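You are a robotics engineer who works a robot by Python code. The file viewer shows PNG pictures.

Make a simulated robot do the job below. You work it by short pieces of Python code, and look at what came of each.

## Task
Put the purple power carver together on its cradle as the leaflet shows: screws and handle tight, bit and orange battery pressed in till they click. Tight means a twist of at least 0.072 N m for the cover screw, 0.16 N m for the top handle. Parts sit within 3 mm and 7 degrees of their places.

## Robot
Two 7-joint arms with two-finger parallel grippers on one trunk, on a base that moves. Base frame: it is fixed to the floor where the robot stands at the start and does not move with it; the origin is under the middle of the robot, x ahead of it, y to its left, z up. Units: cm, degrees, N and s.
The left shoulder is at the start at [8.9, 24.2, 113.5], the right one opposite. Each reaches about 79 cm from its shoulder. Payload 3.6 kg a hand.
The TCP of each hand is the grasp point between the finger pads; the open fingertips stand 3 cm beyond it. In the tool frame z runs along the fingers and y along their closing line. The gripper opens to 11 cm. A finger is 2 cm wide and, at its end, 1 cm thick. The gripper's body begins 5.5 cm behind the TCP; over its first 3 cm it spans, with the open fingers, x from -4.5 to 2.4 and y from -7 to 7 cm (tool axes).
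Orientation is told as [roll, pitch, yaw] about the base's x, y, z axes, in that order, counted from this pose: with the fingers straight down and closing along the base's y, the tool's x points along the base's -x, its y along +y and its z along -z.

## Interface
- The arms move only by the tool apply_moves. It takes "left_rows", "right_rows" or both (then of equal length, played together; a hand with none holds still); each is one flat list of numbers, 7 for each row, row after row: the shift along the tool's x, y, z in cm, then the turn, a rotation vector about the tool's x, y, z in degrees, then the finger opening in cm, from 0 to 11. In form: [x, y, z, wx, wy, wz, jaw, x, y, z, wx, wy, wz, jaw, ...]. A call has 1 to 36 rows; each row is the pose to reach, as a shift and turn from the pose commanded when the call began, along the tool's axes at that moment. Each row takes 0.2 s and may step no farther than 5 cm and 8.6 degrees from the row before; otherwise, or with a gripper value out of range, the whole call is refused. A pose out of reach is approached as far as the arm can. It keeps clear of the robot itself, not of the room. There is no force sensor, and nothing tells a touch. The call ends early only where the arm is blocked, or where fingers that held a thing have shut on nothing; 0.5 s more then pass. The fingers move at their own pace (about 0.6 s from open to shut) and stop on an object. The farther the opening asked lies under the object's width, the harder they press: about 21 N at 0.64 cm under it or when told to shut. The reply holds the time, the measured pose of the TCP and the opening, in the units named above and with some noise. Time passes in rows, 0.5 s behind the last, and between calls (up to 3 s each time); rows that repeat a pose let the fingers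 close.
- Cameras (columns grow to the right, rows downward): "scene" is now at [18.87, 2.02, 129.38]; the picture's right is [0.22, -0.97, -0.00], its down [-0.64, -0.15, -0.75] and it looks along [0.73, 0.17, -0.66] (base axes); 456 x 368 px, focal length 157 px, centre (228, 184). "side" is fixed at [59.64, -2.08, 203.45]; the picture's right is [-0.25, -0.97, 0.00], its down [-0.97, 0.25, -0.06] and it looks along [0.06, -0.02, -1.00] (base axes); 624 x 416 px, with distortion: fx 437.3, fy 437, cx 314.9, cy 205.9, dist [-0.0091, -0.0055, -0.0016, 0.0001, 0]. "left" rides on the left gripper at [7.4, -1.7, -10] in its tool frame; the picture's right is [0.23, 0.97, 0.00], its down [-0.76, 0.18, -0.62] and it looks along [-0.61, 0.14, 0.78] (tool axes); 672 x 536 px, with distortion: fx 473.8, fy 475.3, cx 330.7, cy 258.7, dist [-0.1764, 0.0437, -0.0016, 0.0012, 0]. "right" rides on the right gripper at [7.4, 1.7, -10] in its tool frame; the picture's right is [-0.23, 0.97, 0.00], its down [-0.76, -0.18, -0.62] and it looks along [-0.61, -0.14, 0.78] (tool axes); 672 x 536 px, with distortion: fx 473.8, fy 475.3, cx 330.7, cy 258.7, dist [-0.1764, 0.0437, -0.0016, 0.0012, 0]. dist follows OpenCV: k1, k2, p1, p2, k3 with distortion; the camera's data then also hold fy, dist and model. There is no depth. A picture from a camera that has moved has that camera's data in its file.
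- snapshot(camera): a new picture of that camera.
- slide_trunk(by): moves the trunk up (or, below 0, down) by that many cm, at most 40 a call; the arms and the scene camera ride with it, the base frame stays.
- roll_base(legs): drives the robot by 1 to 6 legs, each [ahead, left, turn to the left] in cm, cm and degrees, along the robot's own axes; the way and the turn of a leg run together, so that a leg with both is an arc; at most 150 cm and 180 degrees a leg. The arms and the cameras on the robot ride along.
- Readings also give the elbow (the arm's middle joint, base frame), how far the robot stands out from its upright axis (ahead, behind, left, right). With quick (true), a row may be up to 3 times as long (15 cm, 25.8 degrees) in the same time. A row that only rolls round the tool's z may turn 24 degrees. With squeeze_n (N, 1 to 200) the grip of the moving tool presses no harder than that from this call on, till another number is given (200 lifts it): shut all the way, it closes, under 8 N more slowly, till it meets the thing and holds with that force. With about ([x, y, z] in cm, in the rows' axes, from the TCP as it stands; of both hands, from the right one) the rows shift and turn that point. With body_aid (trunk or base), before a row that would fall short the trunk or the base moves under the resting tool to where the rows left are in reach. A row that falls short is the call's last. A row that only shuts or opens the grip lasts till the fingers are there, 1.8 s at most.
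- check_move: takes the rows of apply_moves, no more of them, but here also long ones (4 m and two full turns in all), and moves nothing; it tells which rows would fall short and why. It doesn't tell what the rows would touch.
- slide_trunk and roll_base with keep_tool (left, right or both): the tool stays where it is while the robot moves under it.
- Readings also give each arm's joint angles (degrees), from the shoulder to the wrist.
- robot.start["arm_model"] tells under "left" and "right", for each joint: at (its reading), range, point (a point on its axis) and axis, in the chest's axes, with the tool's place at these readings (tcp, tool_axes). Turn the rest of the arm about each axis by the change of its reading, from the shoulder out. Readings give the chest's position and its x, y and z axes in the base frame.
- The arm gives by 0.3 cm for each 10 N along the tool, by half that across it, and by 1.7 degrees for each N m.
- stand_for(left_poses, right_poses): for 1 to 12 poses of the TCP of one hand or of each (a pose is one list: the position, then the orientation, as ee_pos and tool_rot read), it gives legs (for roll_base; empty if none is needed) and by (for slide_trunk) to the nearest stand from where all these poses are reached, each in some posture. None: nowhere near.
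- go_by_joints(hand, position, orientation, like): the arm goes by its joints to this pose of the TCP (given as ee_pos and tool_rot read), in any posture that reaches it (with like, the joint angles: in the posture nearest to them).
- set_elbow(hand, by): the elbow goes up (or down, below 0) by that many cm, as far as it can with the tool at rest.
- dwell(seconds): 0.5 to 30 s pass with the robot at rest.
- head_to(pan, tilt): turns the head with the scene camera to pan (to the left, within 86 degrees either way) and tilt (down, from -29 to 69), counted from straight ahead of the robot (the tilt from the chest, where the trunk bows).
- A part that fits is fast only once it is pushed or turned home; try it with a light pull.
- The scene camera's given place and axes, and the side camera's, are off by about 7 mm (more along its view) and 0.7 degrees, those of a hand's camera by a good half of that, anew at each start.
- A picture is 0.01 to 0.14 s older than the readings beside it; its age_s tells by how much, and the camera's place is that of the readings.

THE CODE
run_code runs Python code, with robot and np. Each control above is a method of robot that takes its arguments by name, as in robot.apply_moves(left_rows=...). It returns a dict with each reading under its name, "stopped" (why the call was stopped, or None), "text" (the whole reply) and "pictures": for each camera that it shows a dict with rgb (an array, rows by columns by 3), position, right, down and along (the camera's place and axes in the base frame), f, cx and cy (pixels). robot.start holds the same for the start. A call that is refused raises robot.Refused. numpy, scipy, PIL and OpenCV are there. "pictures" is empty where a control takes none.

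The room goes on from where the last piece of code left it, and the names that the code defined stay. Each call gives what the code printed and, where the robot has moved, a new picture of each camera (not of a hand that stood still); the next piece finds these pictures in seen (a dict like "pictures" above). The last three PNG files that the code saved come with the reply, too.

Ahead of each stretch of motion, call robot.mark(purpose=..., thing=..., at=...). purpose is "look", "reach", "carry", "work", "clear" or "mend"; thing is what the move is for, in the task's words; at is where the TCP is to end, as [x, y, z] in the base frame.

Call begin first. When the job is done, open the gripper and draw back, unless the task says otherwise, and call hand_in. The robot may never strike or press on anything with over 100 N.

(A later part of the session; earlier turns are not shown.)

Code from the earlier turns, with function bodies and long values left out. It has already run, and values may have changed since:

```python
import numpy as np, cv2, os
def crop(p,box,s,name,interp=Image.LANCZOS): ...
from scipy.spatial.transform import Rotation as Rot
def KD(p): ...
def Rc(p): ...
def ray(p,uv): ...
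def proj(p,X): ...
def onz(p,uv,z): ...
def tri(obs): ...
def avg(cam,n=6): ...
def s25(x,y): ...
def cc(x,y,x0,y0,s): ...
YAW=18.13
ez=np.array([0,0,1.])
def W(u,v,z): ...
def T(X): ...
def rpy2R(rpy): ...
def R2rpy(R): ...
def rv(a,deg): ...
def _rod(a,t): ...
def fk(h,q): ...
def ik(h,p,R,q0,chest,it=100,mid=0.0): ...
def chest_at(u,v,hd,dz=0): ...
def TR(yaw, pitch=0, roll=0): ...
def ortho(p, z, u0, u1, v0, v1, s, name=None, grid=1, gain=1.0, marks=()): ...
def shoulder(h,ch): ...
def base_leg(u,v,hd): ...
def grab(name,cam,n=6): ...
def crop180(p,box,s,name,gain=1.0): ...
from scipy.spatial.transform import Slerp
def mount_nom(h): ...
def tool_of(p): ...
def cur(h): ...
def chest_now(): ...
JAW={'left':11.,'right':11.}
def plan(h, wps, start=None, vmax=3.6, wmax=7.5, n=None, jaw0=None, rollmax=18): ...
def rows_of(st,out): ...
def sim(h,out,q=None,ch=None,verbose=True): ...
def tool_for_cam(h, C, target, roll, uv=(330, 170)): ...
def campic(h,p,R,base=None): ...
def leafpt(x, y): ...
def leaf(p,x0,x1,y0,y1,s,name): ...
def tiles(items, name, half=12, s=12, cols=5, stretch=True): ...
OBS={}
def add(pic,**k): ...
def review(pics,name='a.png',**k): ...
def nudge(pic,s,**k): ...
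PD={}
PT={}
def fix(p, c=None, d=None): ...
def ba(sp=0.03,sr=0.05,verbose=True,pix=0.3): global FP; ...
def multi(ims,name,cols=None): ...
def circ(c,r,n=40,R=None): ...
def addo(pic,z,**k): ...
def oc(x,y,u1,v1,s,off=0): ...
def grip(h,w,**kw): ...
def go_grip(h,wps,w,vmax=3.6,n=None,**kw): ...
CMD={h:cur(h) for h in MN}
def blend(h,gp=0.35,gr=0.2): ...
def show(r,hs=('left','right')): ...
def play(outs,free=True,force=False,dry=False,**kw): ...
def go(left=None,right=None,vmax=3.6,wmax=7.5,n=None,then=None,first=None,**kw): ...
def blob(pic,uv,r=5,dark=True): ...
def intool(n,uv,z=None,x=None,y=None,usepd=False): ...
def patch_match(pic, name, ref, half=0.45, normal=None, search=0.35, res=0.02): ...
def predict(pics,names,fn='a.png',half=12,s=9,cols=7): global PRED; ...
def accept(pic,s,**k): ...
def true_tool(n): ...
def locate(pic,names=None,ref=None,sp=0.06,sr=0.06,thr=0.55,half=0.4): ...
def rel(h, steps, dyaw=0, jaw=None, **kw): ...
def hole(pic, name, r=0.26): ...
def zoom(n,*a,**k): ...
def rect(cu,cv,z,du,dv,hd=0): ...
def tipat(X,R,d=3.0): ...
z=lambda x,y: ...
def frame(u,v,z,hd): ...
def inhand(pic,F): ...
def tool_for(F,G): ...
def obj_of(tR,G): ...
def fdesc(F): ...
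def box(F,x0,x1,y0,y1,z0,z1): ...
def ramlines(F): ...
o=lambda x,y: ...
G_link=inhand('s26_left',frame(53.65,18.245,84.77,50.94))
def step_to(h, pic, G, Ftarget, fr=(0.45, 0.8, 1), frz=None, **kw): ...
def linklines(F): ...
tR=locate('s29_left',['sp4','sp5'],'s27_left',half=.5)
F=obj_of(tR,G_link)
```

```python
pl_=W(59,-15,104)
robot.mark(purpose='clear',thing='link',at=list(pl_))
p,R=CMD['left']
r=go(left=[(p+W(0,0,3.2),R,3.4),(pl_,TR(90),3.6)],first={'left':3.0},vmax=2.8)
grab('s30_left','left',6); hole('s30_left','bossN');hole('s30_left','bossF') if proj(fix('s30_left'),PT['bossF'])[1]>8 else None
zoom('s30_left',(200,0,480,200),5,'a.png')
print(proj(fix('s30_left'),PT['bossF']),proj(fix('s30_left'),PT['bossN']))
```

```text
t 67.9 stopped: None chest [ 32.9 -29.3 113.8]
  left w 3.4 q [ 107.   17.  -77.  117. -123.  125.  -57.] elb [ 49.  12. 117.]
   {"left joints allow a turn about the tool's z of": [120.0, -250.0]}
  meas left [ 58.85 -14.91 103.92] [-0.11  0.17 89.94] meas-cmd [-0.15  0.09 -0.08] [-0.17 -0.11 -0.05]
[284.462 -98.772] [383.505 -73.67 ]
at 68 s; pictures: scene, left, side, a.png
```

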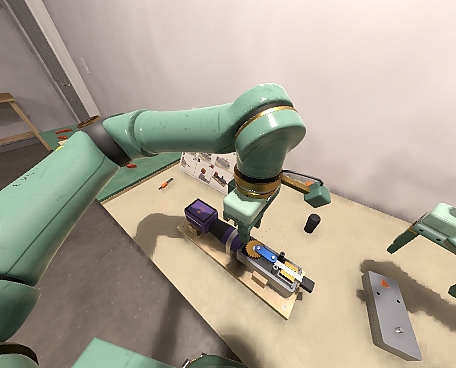

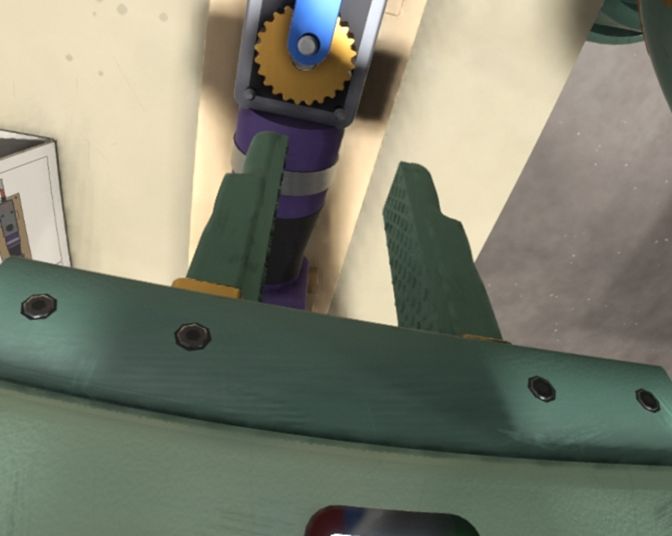

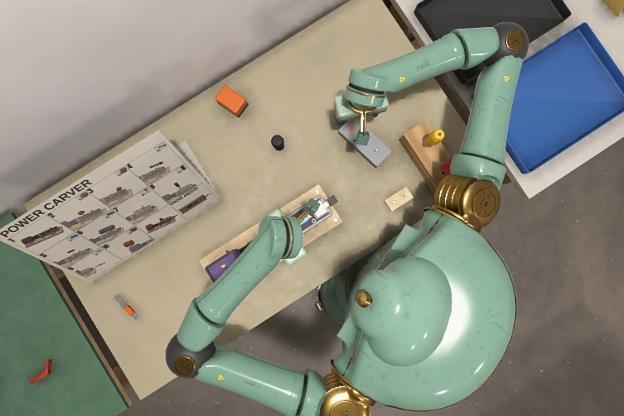

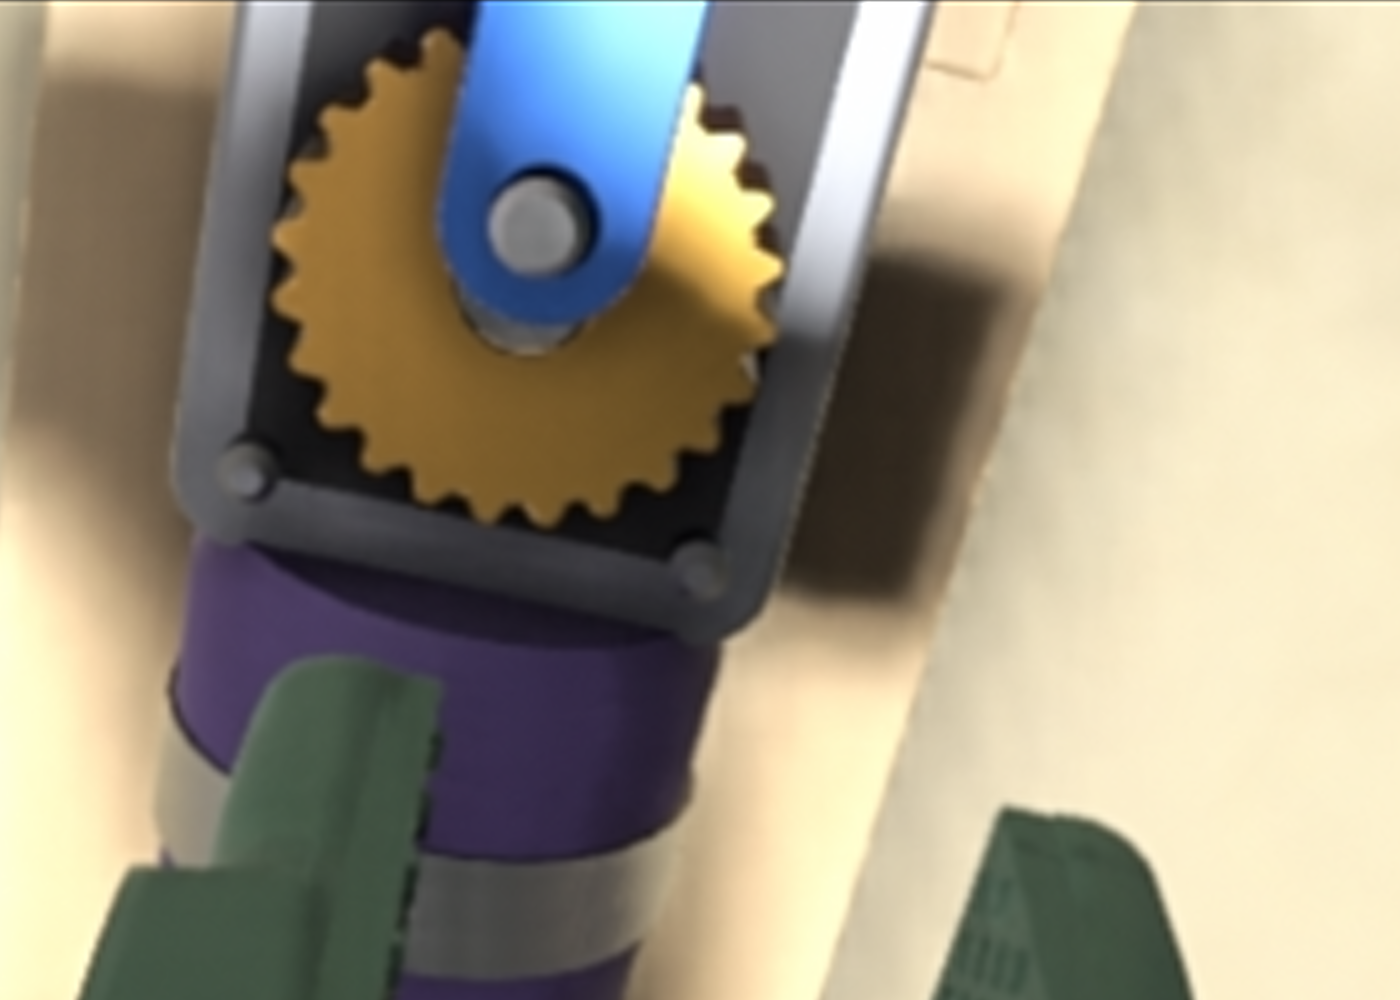

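```python
OBS.pop(('s30_left','bossN'),None)
add('s30_left',pinFL=cc(245,477,200,0,5),pinNL=cc(703,579,200,0,5))
def roll(u,v,hd,**kw):
    c0=chest_now(); r=robot.roll_base(legs=[base_leg(u,v,hd)],**kw); show(r); c1=chest_now()
    print(' base',T(list(r['robot x, y, heading'][:2])+[0]).round(1),r['robot x, y, heading'][2]-YAW)
    for h in CMD:
        if kw.get('keep_tool') not in (h,'both'):
            D=c1[1]@c0[1].T; CMD[h]=(c1[0]+D@(CMD[h][0]-c0[0]),Rot.from_matrix(D@CMD[h][1]).as_matrix())
        blend(h,0.7,0.5)
    return r
robot.mark(purpose='reach',thing='cover',at=list(W(69.5,-45.2,88.2)))
r=roll(15.4,-11,0)
for c in ['left','right','scene','side']: grab('s31_'+c,c,8)
zoom('s31_scene',(300,150,456,310),9,'a.png')
```

```text
t 70.2 stopped: None chest [ 22.5 -10.8 113.8]
  left w 3.4 q [ 107.   17.  -77.  117. -123.  125.  -57.] elb [ 54.  20. 117.]
  right w 8.08 q [ 126.   74. -106.  130. -116.  112. -116.] elb [ 35. -64. 118.]
 base [ 15.3 -11.3   0. ] 0.6700000000000017
  meas left [ 52.07  -8.38 103.91] [-0.12  0.12 65.55] meas-cmd [-0.02  0.17  0.01] [-0.09 -0.04 -0.01]
  meas right [ 53.91 -41.82  99.99] [  0.04   0.01 -44.5 ] meas-cmd [-0.09  0.04  0.07] [ 0.04  0.   -0.08]
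at 70 s; pictures: scene, right, left, side, a.png
```

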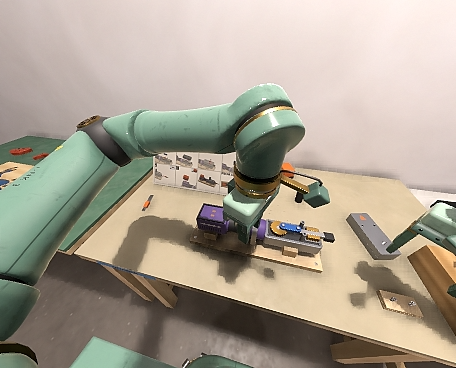

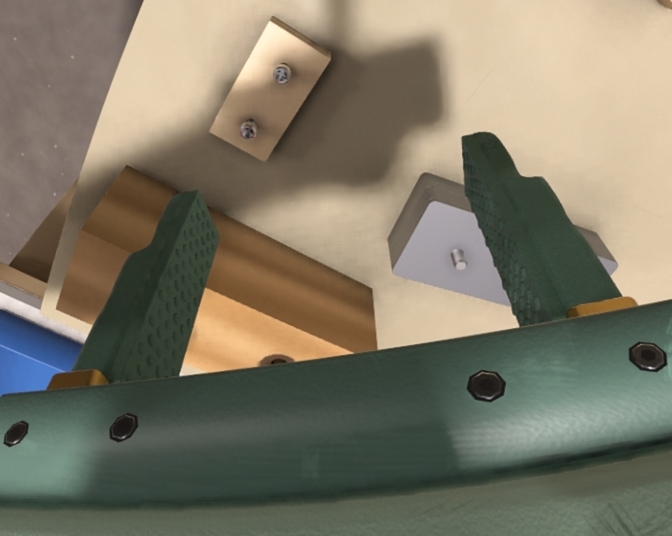

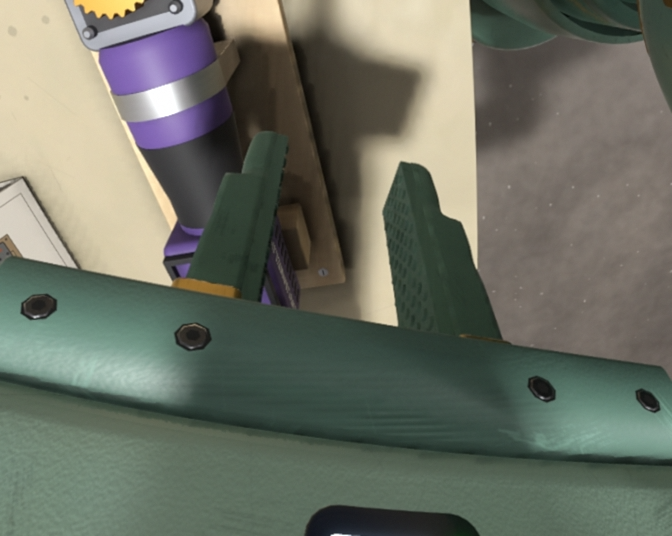

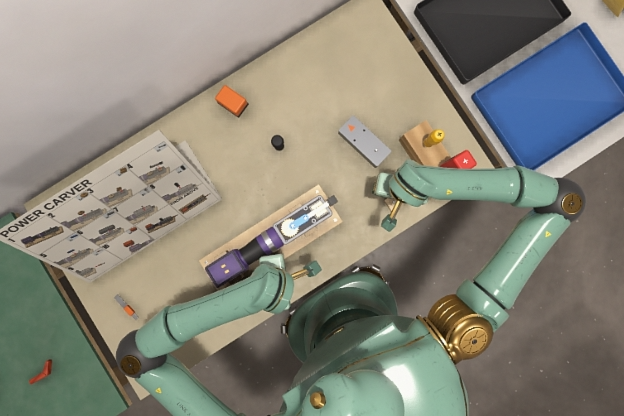

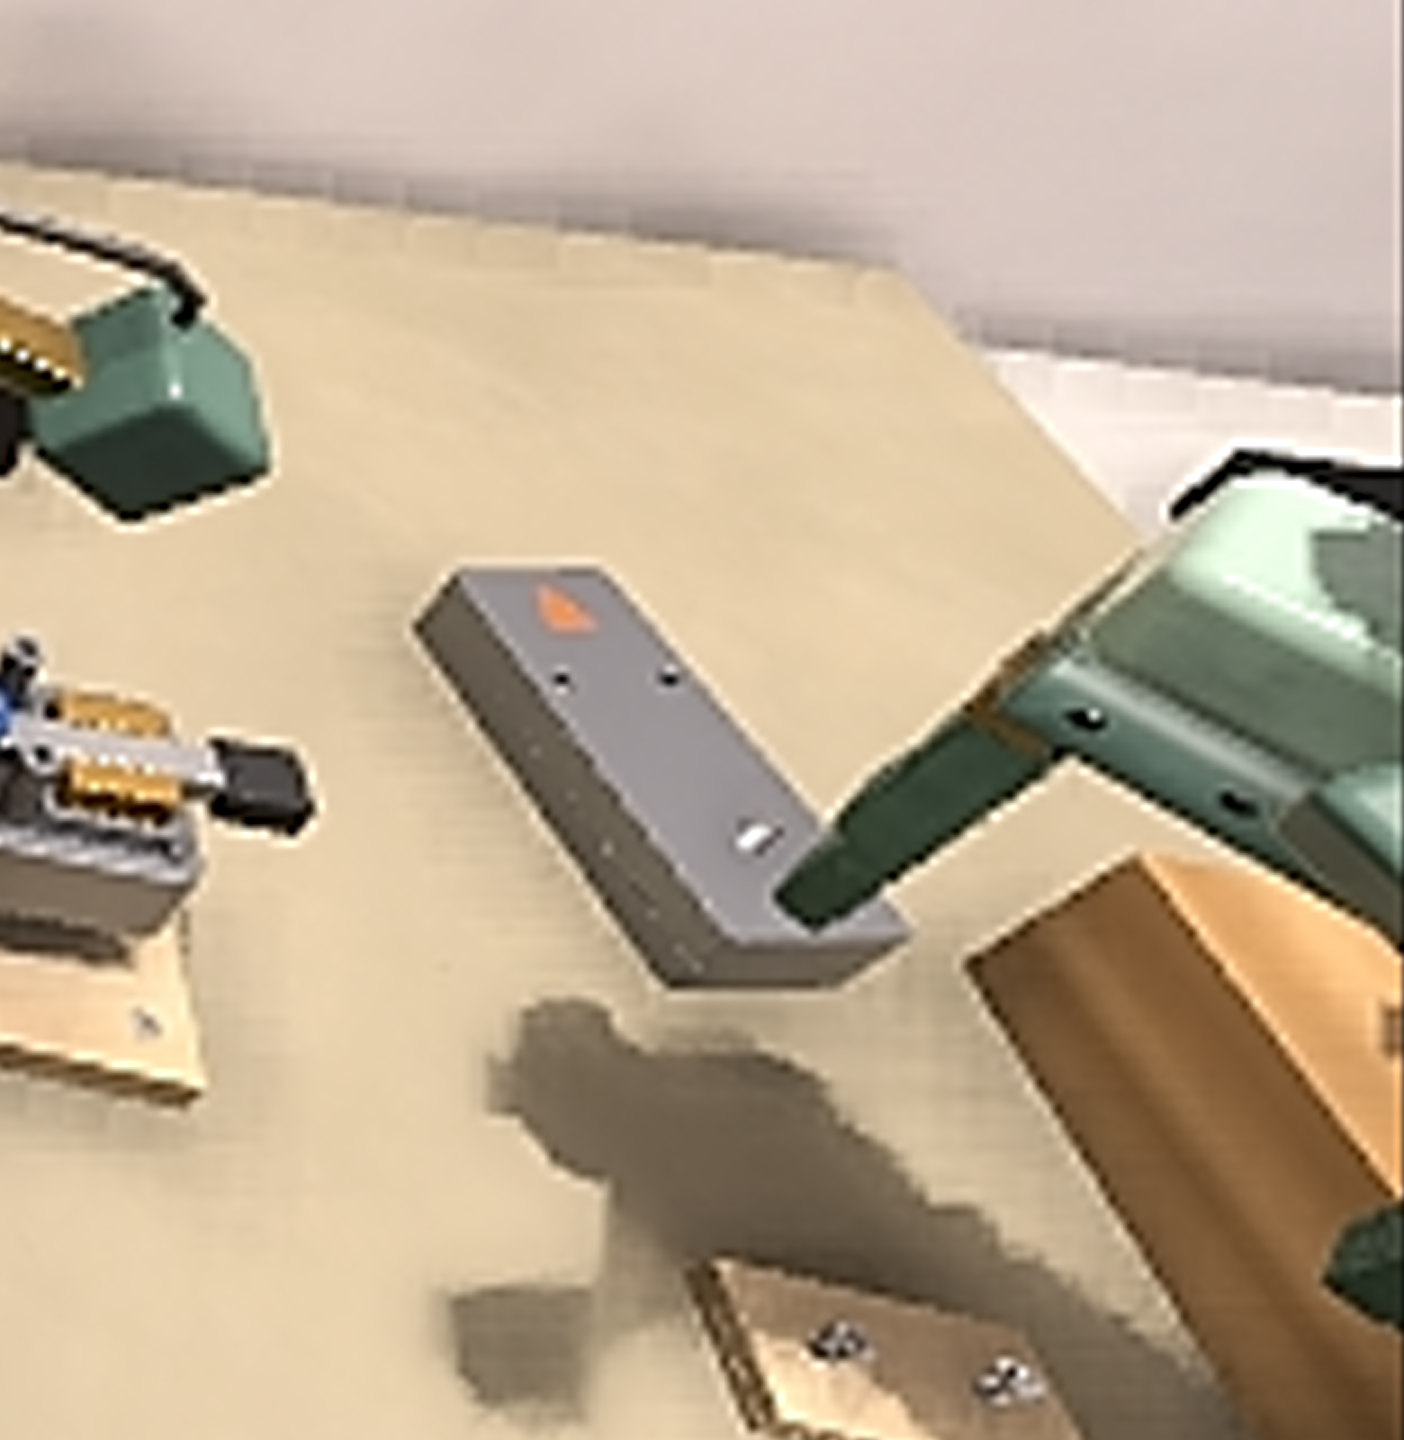

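```python
predict(['s31_right','s31_left'],['scr1','scr2','pinFL','pinNL','csNL','sp5','cNL'],'b.png',half=15,s=7,cols=7)
multi([ortho(fix(n),87.33,60,78,-51,-39,42,grid=1) for n in ['s25_right','s31_right','s1_right']],'a.png',3)
zoom('s31_right',(200,10,340,170),8,'c.png')
for C in [W(48,6,102),W(54,9,103)]:
  for roll_ in [0,45,90,135,180]:
    p,R=tool_for_cam('left',C,W(60.7,-21,95),roll_,uv=(330,120))
    print(T(C),roll_,T(p).round(1),T(p-19*R[:,2]).round(1)); go(left=[(p,R,6)],dry=True)
```

```text
[ 48.   6. 102.] 0 [ 53.3  -5.4 102.3] [ 46.7   8.6 113.4]
22 rows; left hand would fall short: row 13, 14, 15, 16, 17, 18, 19, 20, 21, 22 (row 13: joint 4 at its end (1 is at the shoulder); short by 0.2 cm and 6.0 degrees; the last pose is in reach with the trunk moved by 5.0 cm; with body_aid the robot looks for a place from which the rows are in reach)
  sim left [ 112.   55. -101.  142. -136.   44. -159.] err 6.36 elbow [ 44.  37. 116.] min elbow z 116
[ 48.   6. 102.] 45 [ 55.3  -4.2 101.4] [ 53.1  12.4 110.4]
18 rows; every row is in reach
  sim left [  80.   59.  -73.  134.  -94.   42. -170.] err 0.37 elbow [ 42.  39. 108.] min elbow z 108
[ 48.   6. 102.] 90 [55.9 -3.3 99.2] [ 55.2  15.2 103.3]
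16 rows; every row is in reach
  sim left [  49.   55.  -50.  126.  -73.   44. -163.] err 0.01 elbow [38. 38. 99.] min elbow z 99
[ 48.   6. 102.] 135 [54.8 -3.3 97. ] [51.7 15.4 96.1]
15 rows; every row is in reach
  sim left [  23.   47.  -33.  126.  -67.   39. -139.] err 0.01 elbow [31. 35. 92.] min elbow z 92
[ 48.   6. 102.] 180 [52.7 -4.  96.1] [44.8 12.9 93.1]
16 rows; every row is in reach
  sim left [  6.  41. -29. 134. -74.  20. -93.] err 1.28 elbow [24. 33. 89.] min elbow z 89
[ 54.   9. 103.] 0 [ 56.7  -3.3 103. ] [ 53.4  11.6 114.4]
23 rows; left hand would fall short: row 22, 23 (row 22: joint 3 at its end (1 is at the shoulder); short by 0.4 cm and 7.0 degrees; another posture of the arm reaches the last pose; with body_aid the robot looks for a place from which the rows are in reach)
  sim left [ 116.   57. -105.  133.  -90.   35. -170.] err 13.16 elbow [ 43.  38. 118.] min elbow z 115
[ 54.   9. 103.] 45 [ 58.9  -2.5 102.1] [ 60.4  13.9 111.5]
19 rows; left hand would fall short: row 17, 18, 19 (row 17: joint 7 at its end (1 is at the shoulder); short by 0.5 cm and 7.0 degrees; another posture of the arm reaches the last pose; with body_aid the robot looks for a place from which the rows are in reach)
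  sim left [  65.   48.  -48.  117.  -90.   74. -170.] err 11.14 elbow [ 43.  35. 102.] min elbow z 102
[ 54.   9. 103.] 90 [59.7 -1.8 99.9] [ 63.   16.4 104.4]
17 rows; left hand would fall short: row 17 (row 17: joint 7 at its end (1 is at the shoulder); short by 0.2 cm and 4.0 degrees; another posture of the arm reaches the last pose; with body_aid the robot looks for a place from which the rows are in reach)
  sim left [  44.   36.  -28.  108.  -90.   87. -170.] err 3.14 elbow [41. 31. 93.] min elbow z 93
[ 54.   9. 103.] 135 [58.6 -1.4 97.8] [59.6 17.5 97.3]
15 rows; every row is in reach
  sim left [  34.   41.  -31.  110.  -68.   66. -148.] err 0.01 elbow [36. 33. 92.] min elbow z 92
[ 54.   9. 103.] 180 [56.4 -1.7 96.9] [52.3 16.7 94.3]
15 rows; every row is in reach
  sim left [ 14.  35. -19. 122. -75.  51. -98.] err 0.01 elbow [28. 31. 88.] min elbow z 88
at 70 s; pictures: scene, side, b.png, a.png, c.png
```

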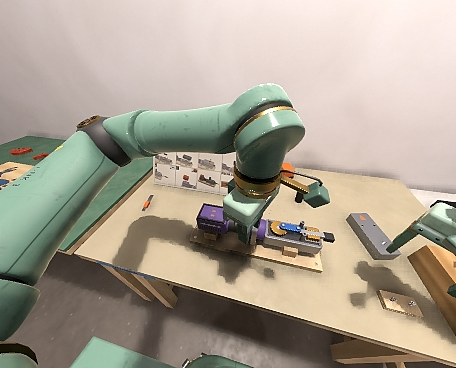

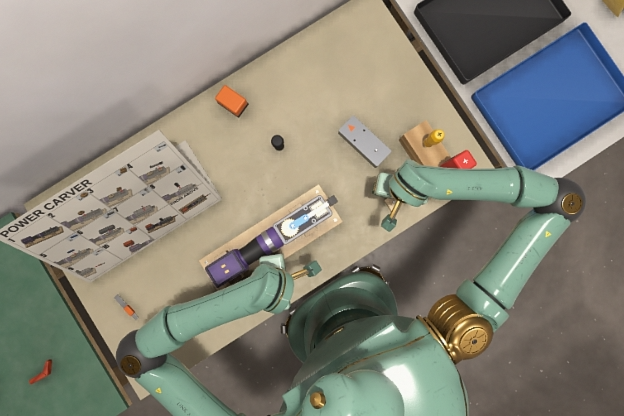

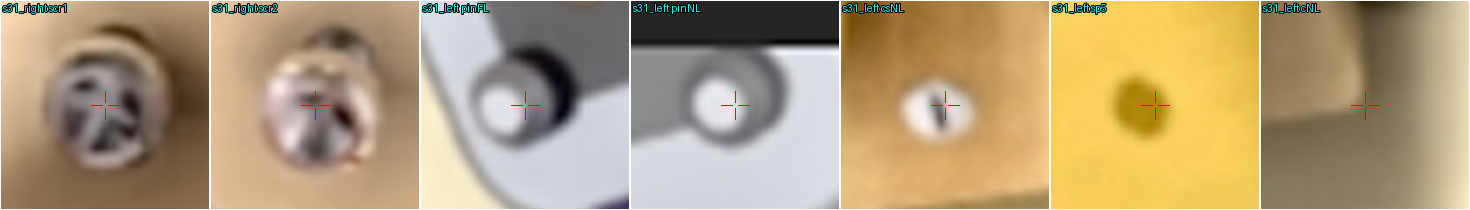

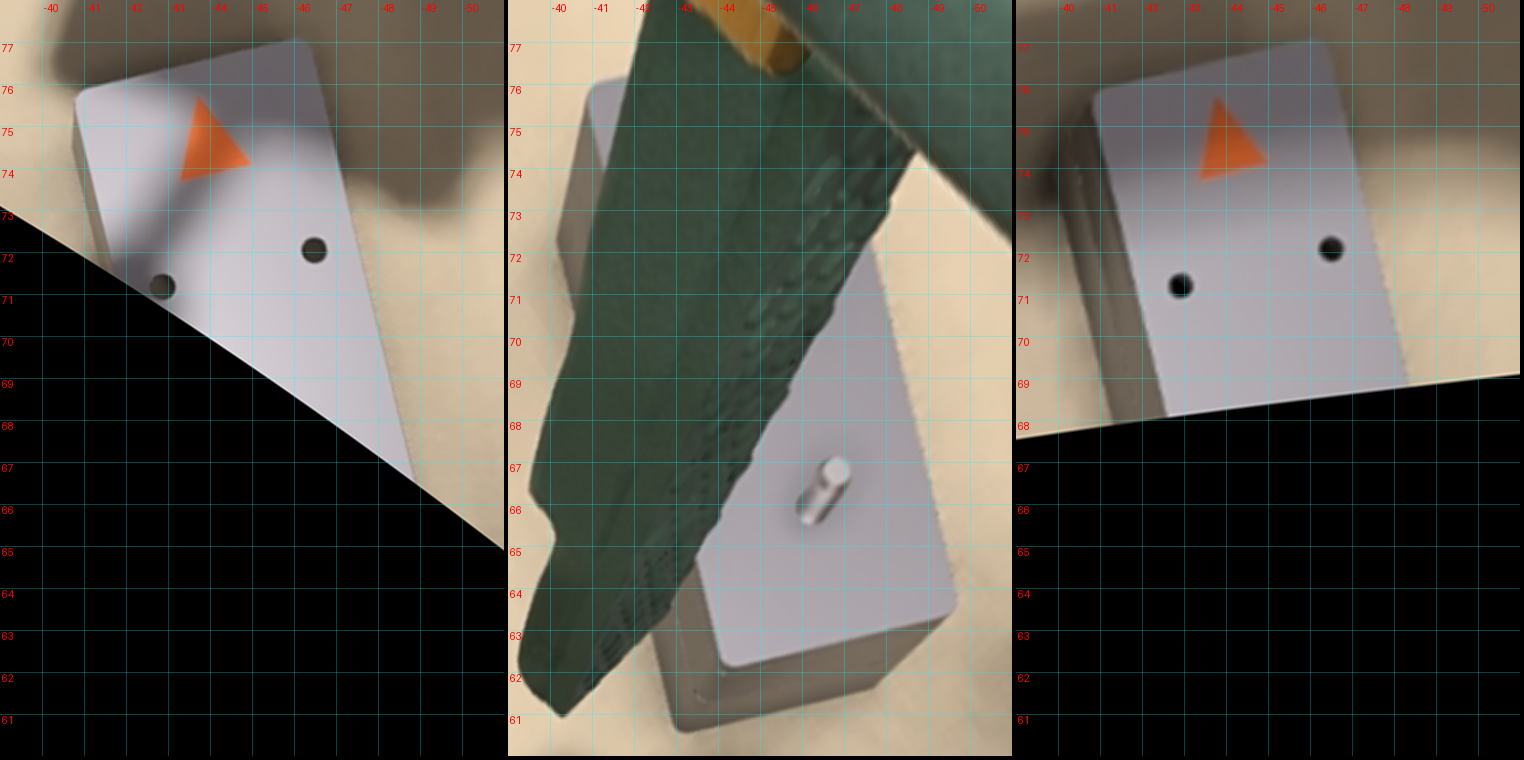

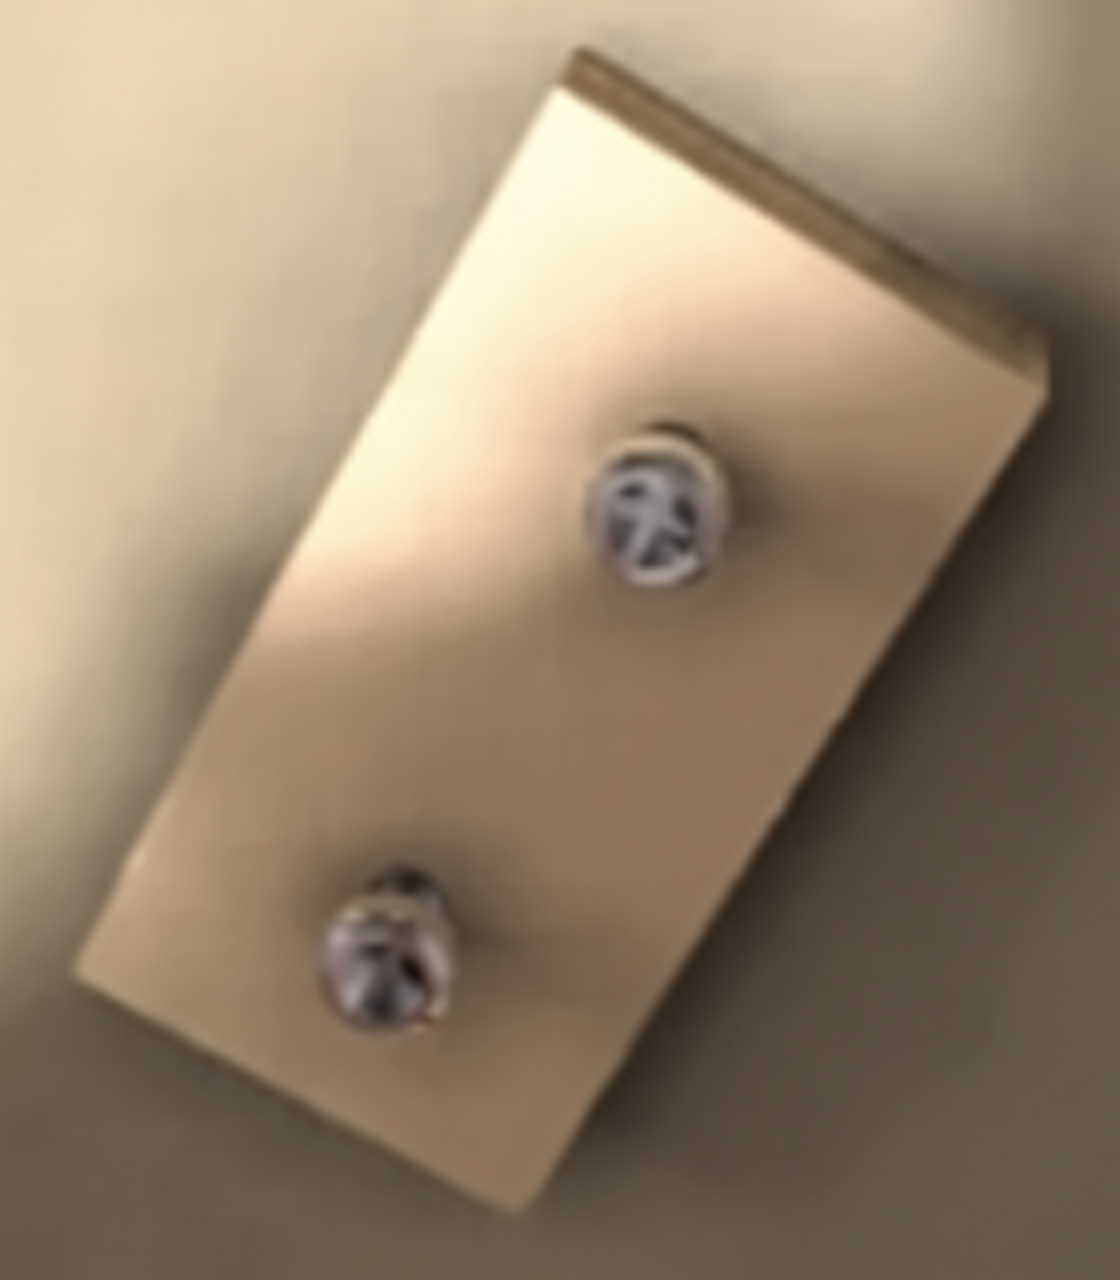

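```python
accept('s31_right',7,scr1=(-3,9),scr2=(1,17)); accept('s31_left',7,pinFL=(-25,5),pinNL=(-20,0),csNL=(-6,6),sp5=(-14,3))
p,R=tool_for_cam('left',W(44,5,104),W(60.7,-21,95),85,uv=(330,110)); print(T(p),T(p-19*R[:,2]))
pc=W(69.62,-45.25,92.0)
pl=go(left=[(p,R,11)],right=[(W(65,-44,98),TR(0)),(pc,TR(13.7),8.2)],dry=True)
def hand_pts(h,p,R,w=11):
    sg=1 if h=='right' else -1
    L=[[x,y,z] for x in (-4.5,2.4) for y in (-7.5,0,7.5) for z in (-5.5,-10)]+[[x,y*(w/2+1),3] for x in(-1,1) for y in(-1,1)]+[[9.5,sg*2.2,-10],[7.5,sg*1.7,-8.5]]
    return T(p+np.array(L)@R.T)
hp=hand_pts('left',p,R); print(hp.min(0),hp.max(0),hp[hp[:,2].argsort()[:4]])
```

```text
[ 53.177  -2.99  100.9  ] [ 49.837  14.872 106.449]
15 rows; left hand would fall short: row 9, 10, 11, 12, 13, 14 (row 9: joint 4 at its end (1 is at the shoulder); short by 0.5 cm and 7.0 degrees; another posture of the arm reaches the last pose; with body_aid the robot looks for a place from which the rows are in reach)
right hand would fall short: row 13, 14, 15 (row 13: joint 3, 7 at its end (1 is at the shoulder); short by 2.4 cm and 4.0 degrees; another posture of the arm reaches the last pose; with body_aid the robot looks for a place from which the rows are in reach)
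  sim left [  59.   64.  -59.  139.  -91.   31. -135.] err 3.11 elbow [ 37.  40. 104.] min elbow z 104
  sim right [ 131.   47. -139.   91.  -90.   76. -170.] err 4.96 elbow [ 46. -56. 123.] min elbow z 118
[41.849 -8.001 93.742] [ 57.686   9.347 111.715] [[53.679 -3.863 93.742]
 [55.626 -3.619 94.129]
 [50.968  4.275 95.018]
 [50.177  8.505 96.332]]
at 70 s; pictures: scene, side
```

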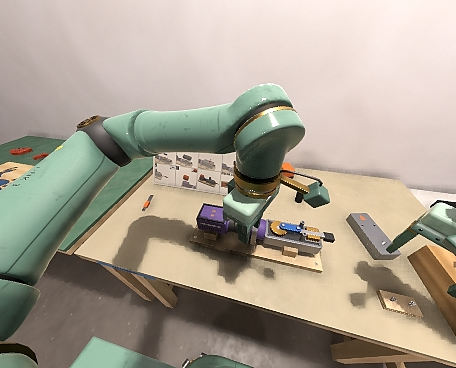

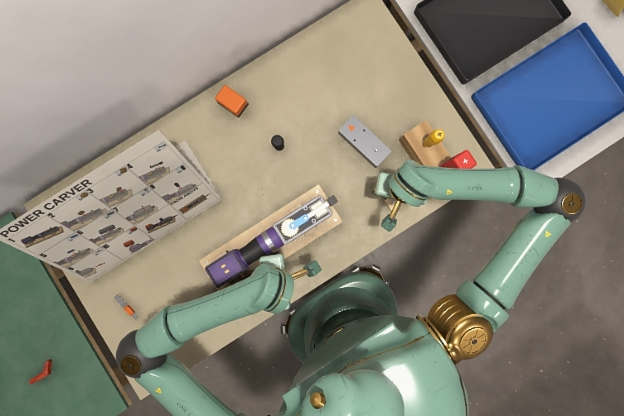

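```python
p,R=tool_for_cam('left',W(45,4,105),W(60.7,-21,95),85,uv=(330,110))
Rm=Slerp([0,1],Rot.from_matrix([CMD['left'][1],R]))(0.5).as_matrix()
WL=[(W(57,-5,104),Rm,7),(p,R,11)]; WR=[(W(65,-43,99),TR(-125)),(pc+2.5*ez,TR(-162)),(pc,TR(-166.3),8.2)]
go(left=WL,right=WR,dry=True)
st,out=plan('left',WL,start=CMD['left'])
for o_ in out[::2]+out[-1:]:
    hp=hand_pts('left',*o_); print(hp.min(0).round(1),hp.max(0).round(1),hp[hp[:,2].argmin()].round(1))
```

```text
18 rows; every row is in reach
  sim left [  57.   59.  -54.  137.  -97.   40. -131.] err 0.01 elbow [ 38.  39. 102.] min elbow z 102
  sim right [ 103.   56.  -97.   91. -121.  102.  -11.] err 0.0 elbow [ 44. -59. 114.] min elbow z 114
[ 44.5 -17.5 100.8] [ 61.1  -0.7 114.2] [ 50.4  -6.1 100.8]
[ 45.9 -14.2 100.3] [ 62.6   2.6 115.4] [ 52.9  -4.7 100.3]
[ 47.2 -10.5  99.7] [ 63.3   5.5 116.3] [54.9 -3.6 99.7]
[47.8 -9.9 99. ] [ 63.1   7.3 116.6] [56.3 -3.1 99. ]
[ 46.3 -10.4  98.2] [ 61.9   8.2 116.3] [56.9 -3.4 98.2]
[ 44.9 -10.4  96.9] [ 60.3   8.6 115.1] [55.2 -4.3 96.9]
[43.6 -9.8 95.2] [ 58.4   8.6 113.6] [54.8 -4.4 95.2]
[42.8 -9.1 94.2] [ 58.5   8.4 112.4] [54.3 -4.6 94.2]
[42.8 -9.1 94.2] [ 58.5   8.4 112.4] [54.3 -4.6 94.2]
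at 70 s; pictures: scene, side
```

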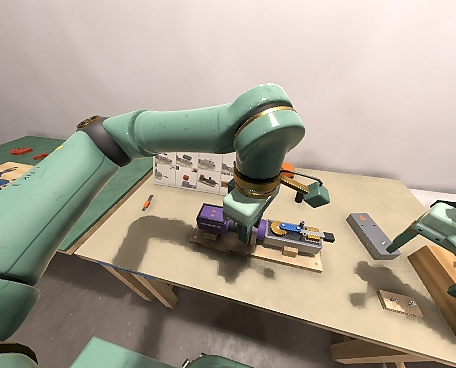

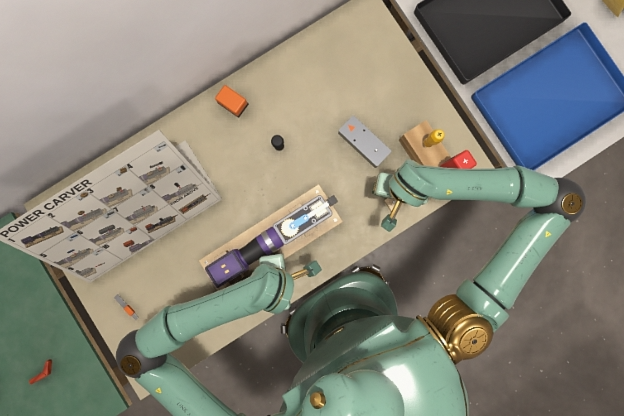

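```python
p,R=tool_for_cam('left',W(45,4,106.5),W(60.7,-21,95),85,uv=(330,110))
WL=[(W(57,-5,105),Rm,7),(p,R,11)]
r=go(left=WL,right=WR)
for c in ['left','right']: grab('s32_'+c,c,8)
predict(['s32_right','s32_left'],['scr1','scr2','covL','covR','pinFL','pinNL','bossN','bossF','csNR','sp3'],'b.png',half=15,s=7,cols=7)
ortho(fix('s32_right'),87.33,61,78,-51,-39.5,75,'a.png',grid=1)
zoom('s32_left',(130,0,530,300),4,'c.png')
```

```text
t 74.2 stopped: None chest [ 22.4 -10.8 113.8]
  left w 10.77 q [  60.   59.  -53.  138.  -99.   44. -128.] elb [ 39.  39. 103.]
  right w 8.08 q [ 103.   56.  -96.   91. -121.  102.  -11.] elb [ 44. -59. 114.]
   {"left joints allow a turn about the tool's z of": [40.0, -310.0], "right joints allow a turn about the tool's z of": [200.0, -160.0]}
  meas left [ 53.79  -3.78 102.44] [-68.    -8.9    5.74] meas-cmd [-0.13  0.03  0.05] [ 0.08  0.03 -0.01]
  meas right [ 69.55 -45.26  91.82] [  -0.06   -0.02 -166.39] meas-cmd [-0.07 -0.01 -0.18] [ 0.05  0.03 -0.09]
at 74 s; pictures: scene, right, left, side, b.png, a.png, c.png
```

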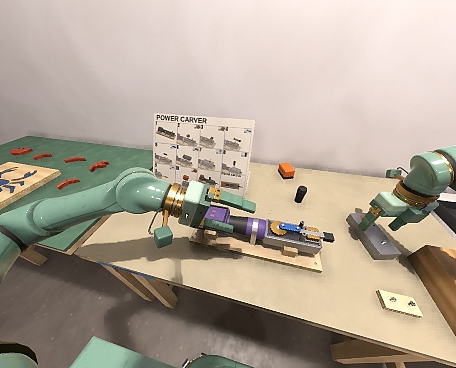

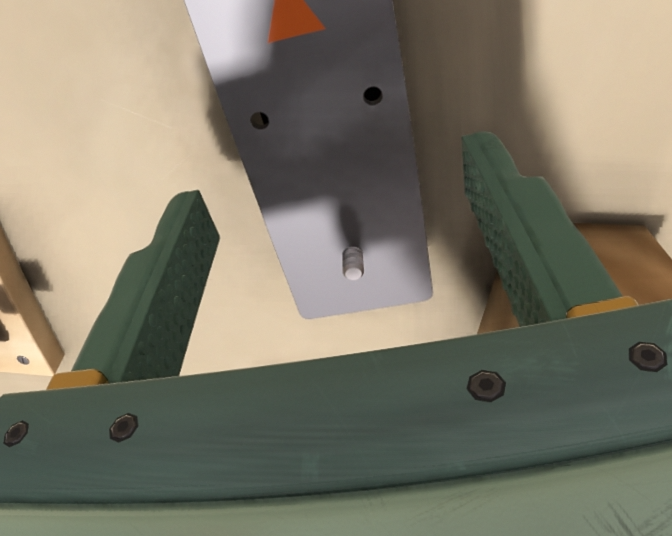

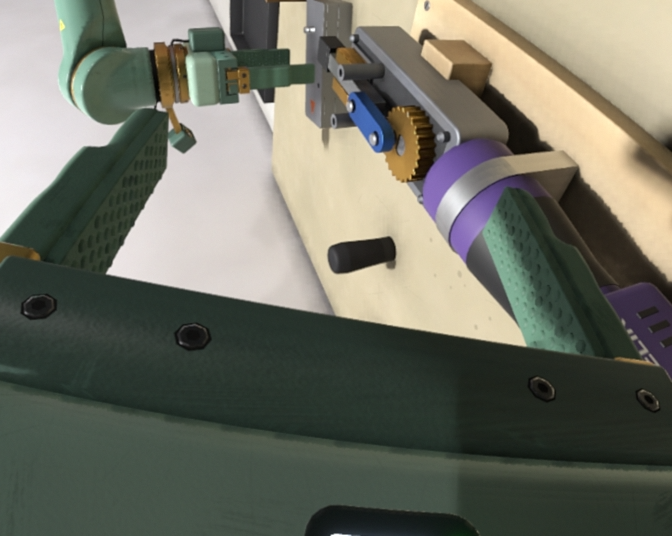

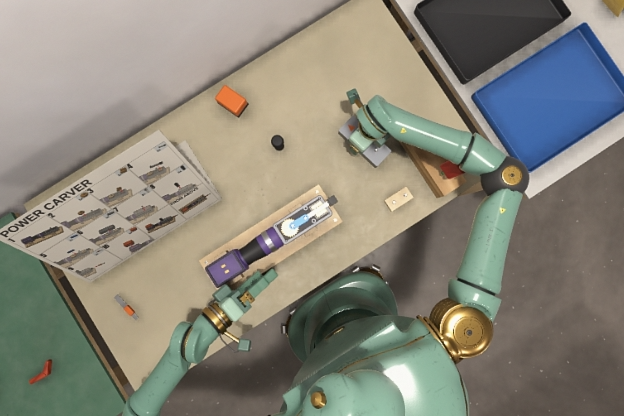

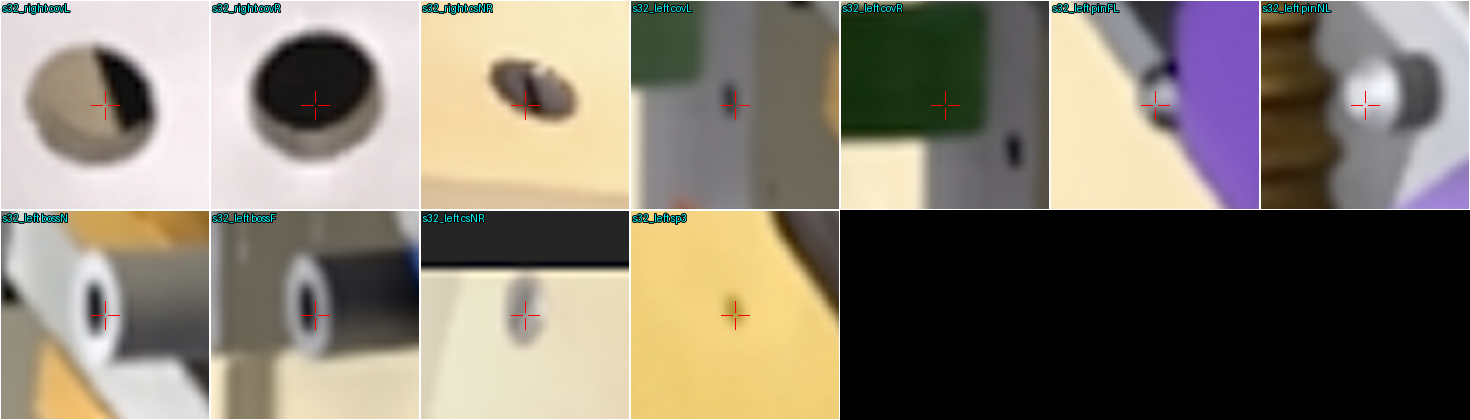

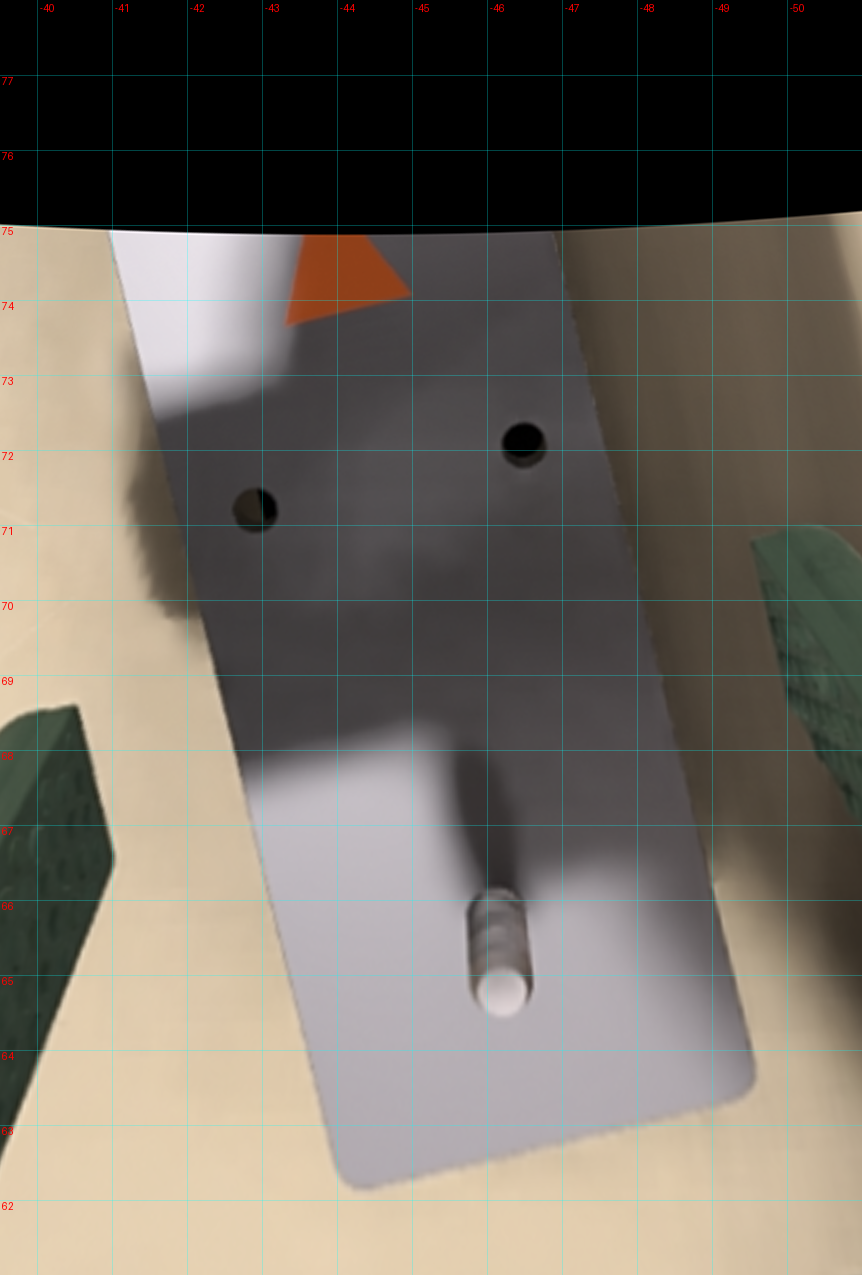

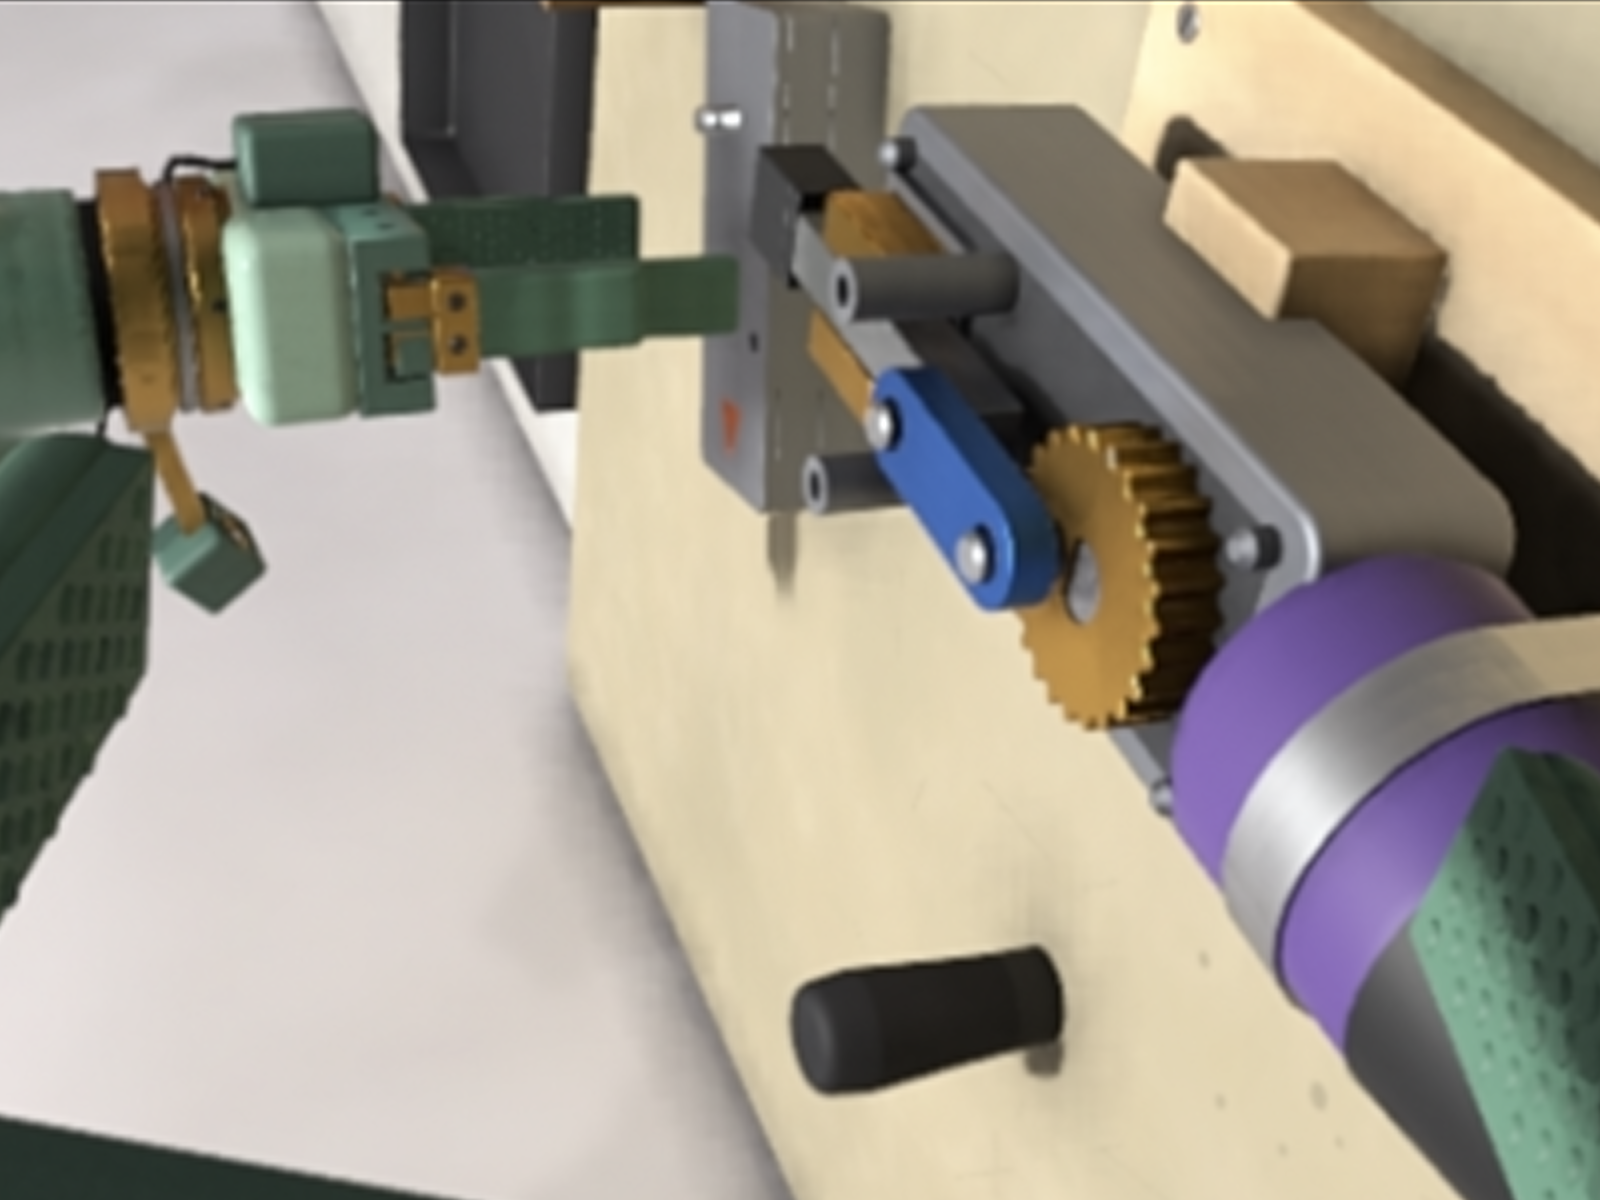

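```python
accept('s32_right',7,covL=(-13,0),covR=(2,-8),csNR=(8,-14))
accept('s32_left',7,covL=(-6,-5),pinFL=(-9,-6),pinNL=(-14,-8),bossN=(-10,-7),bossF=(-8,-8),csNR=(0,-4),sp3=(-1,-3))
z=lambda x,y:cc(x,y,130,0,4)
add('s32_left',pinNR=z(889,153),sp4=blob('s32_left',z(1319,1095),4) if 0 else z(1319,1095)); OBS.pop(('s32_left','sp4'))
for k in ['sp5','sp6']: OBS[('s32_left',k)]=blob('s32_left',proj(fix('s32_left'),PT[k]),3)
r=go(right=[(W(69.62,-45.2,87.6),TR(-166.3))],vmax=2,then={'right':0})
grab('s33_right','right',8)
ba(sp=0.07,sr=0.06,verbose=['covL','covR','sp3','bossF','bossN','pinFL','pinNL','pinFR','pinNR','scr1','scr2','csNR'])
ortho(fix('s33_right'),87.35,61,75,-51,-39.5,90,'a.png',grid=1,gain=1.3)
predict(['s33_right'],['scr1','scr2','covL','covR','csNR','csFR','cNR'],'b.png',half=20,s=7,cols=5)
```

```text
t 76.7 stopped: stopped in row 5 (right hand): the arm was blocked; the commanded pose is now the measured one chest [ 22.5 -10.9 113.6]
  right w 5.77 q [ 100.   55. -100.   90. -119.   94.   -7.] elb [ 45. -59. 113.]
   {"right joints allow a turn about the tool's z of": [200.0, -170.0], 'stopped in row 5 (right hand)': 'the arm was blocked; the commanded pose is now the measured one'}
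t: 76.7
left_ee_pos: [52.45, 13.05, 102.26]
left_tool_rot: [-68.0, -8.9, 23.8]
left_width: 10.77
left_joint angles: [59.9, 59.0, -52.7, 138.0, -98.7, 44.1, -128.0]
left_elbow: [24.91, 49.1, 102.89]
right_ee_pos: [80.52, -20.97, 88.29]
right_tool_rot: [0.0, 0.8, -148.2]
right_width: 5.77
right_joint angles: [100.2, 55.3, -99.5, 89.7, -119.3, 94.3, -7.2]
right_elbow: [61.04, -41.77, 112.54]
right joints allow a turn about the tool's z of: [200.0, -170.0]
trunk travel left (down, up): [-25.0, 51.3]
robot x, y, heading: [18.04, -6.02, 18.7]
stands out: [64.4, 29.8, 56.8, 55.1]
chest position: [24.77, -3.33, 113.62]
chest axes: [[0.9296, 0.3117, -0.1965], [-0.3178, 0.9481, 0.0003], [0.1864, 0.0622, 0.9805]]
head pan, tilt: [12.9, 41.2]
stopped in row 5 (right hand): the arm was blocked; the commanded pose is now the measured one
  meas right [ 69.96 -44.96  88.11] [   0.11    0.87 -166.29] meas-cmd [0.34 0.24 0.51] [ 0.1  -0.87  0.01]
cost 370.48355500180344 n 335 finger [0.967 2.966 0.099] [0.006 0.044 0.009]
left [-0.117  0.419 -0.276 -0.253 -0.386 -0.28 ] [0.019 0.033 0.043 0.063 0.058 0.051]
right [ 0.009 -0.129  0.013 -0.44   0.005 -0.424] [0.017 0.031 0.04  0.057 0.055 0.044]
side [ 0.098 -0.02   0.774  0.037  0.064  0.32 ] [0.37  0.364 0.136 0.178 0.181 0.066]
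big {('s0_right', 'pinNR'): array([-0.6,  1. ]), ('s32_left', 'sp3'): array([-0.3, -0.9]), ('s32_left', 'sp5'): array([3.8, 2.2]), ('s32_left', 'sp6'): array([-2.9,  3.1]), ('s0_left', 'Af'): array([-0. ,  1.1]), ('s3_right', 'Bn'): array([1. , 0.2]), ('s3_left', 'Bf'): array([-0.1, -0.8])}
bossF [ 62.53 -22.08  94.48] [0.02 0.02 0.05]
bossN [ 58.83 -22.07  94.48] [0.02 0.02 0.05]
covL [ 71.18 -42.93  87.38] [0.03 0.03 0.06]
covR [ 72.04 -46.5   87.39] [0.03 0.04 0.07]
csNR [ 56.18 -27.19  85.77] [0.03 0.03 0.06]
pinFL [ 62.96 -13.54  92.08] [0.02 0.02 0.05]
pinFR [ 62.9  -26.46  92.05] [0.02 0.03 0.06]
pinNL [ 58.47 -13.52  92.12] [0.02 0.02 0.05]
pinNR [ 58.39 -26.47  91.98] [0.02 0.03 0.05]
scr1 [ 51.59 -42.87  86.47] [0.06 0.05 0.11]
scr2 [ 51.56 -46.48  86.45] [0.07 0.06 0.12]
sp3 [ 74.67 -19.85  84.03] [0.02 0.02 0.05]
at 77 s; pictures: scene, right, side, a.png, b.png
```

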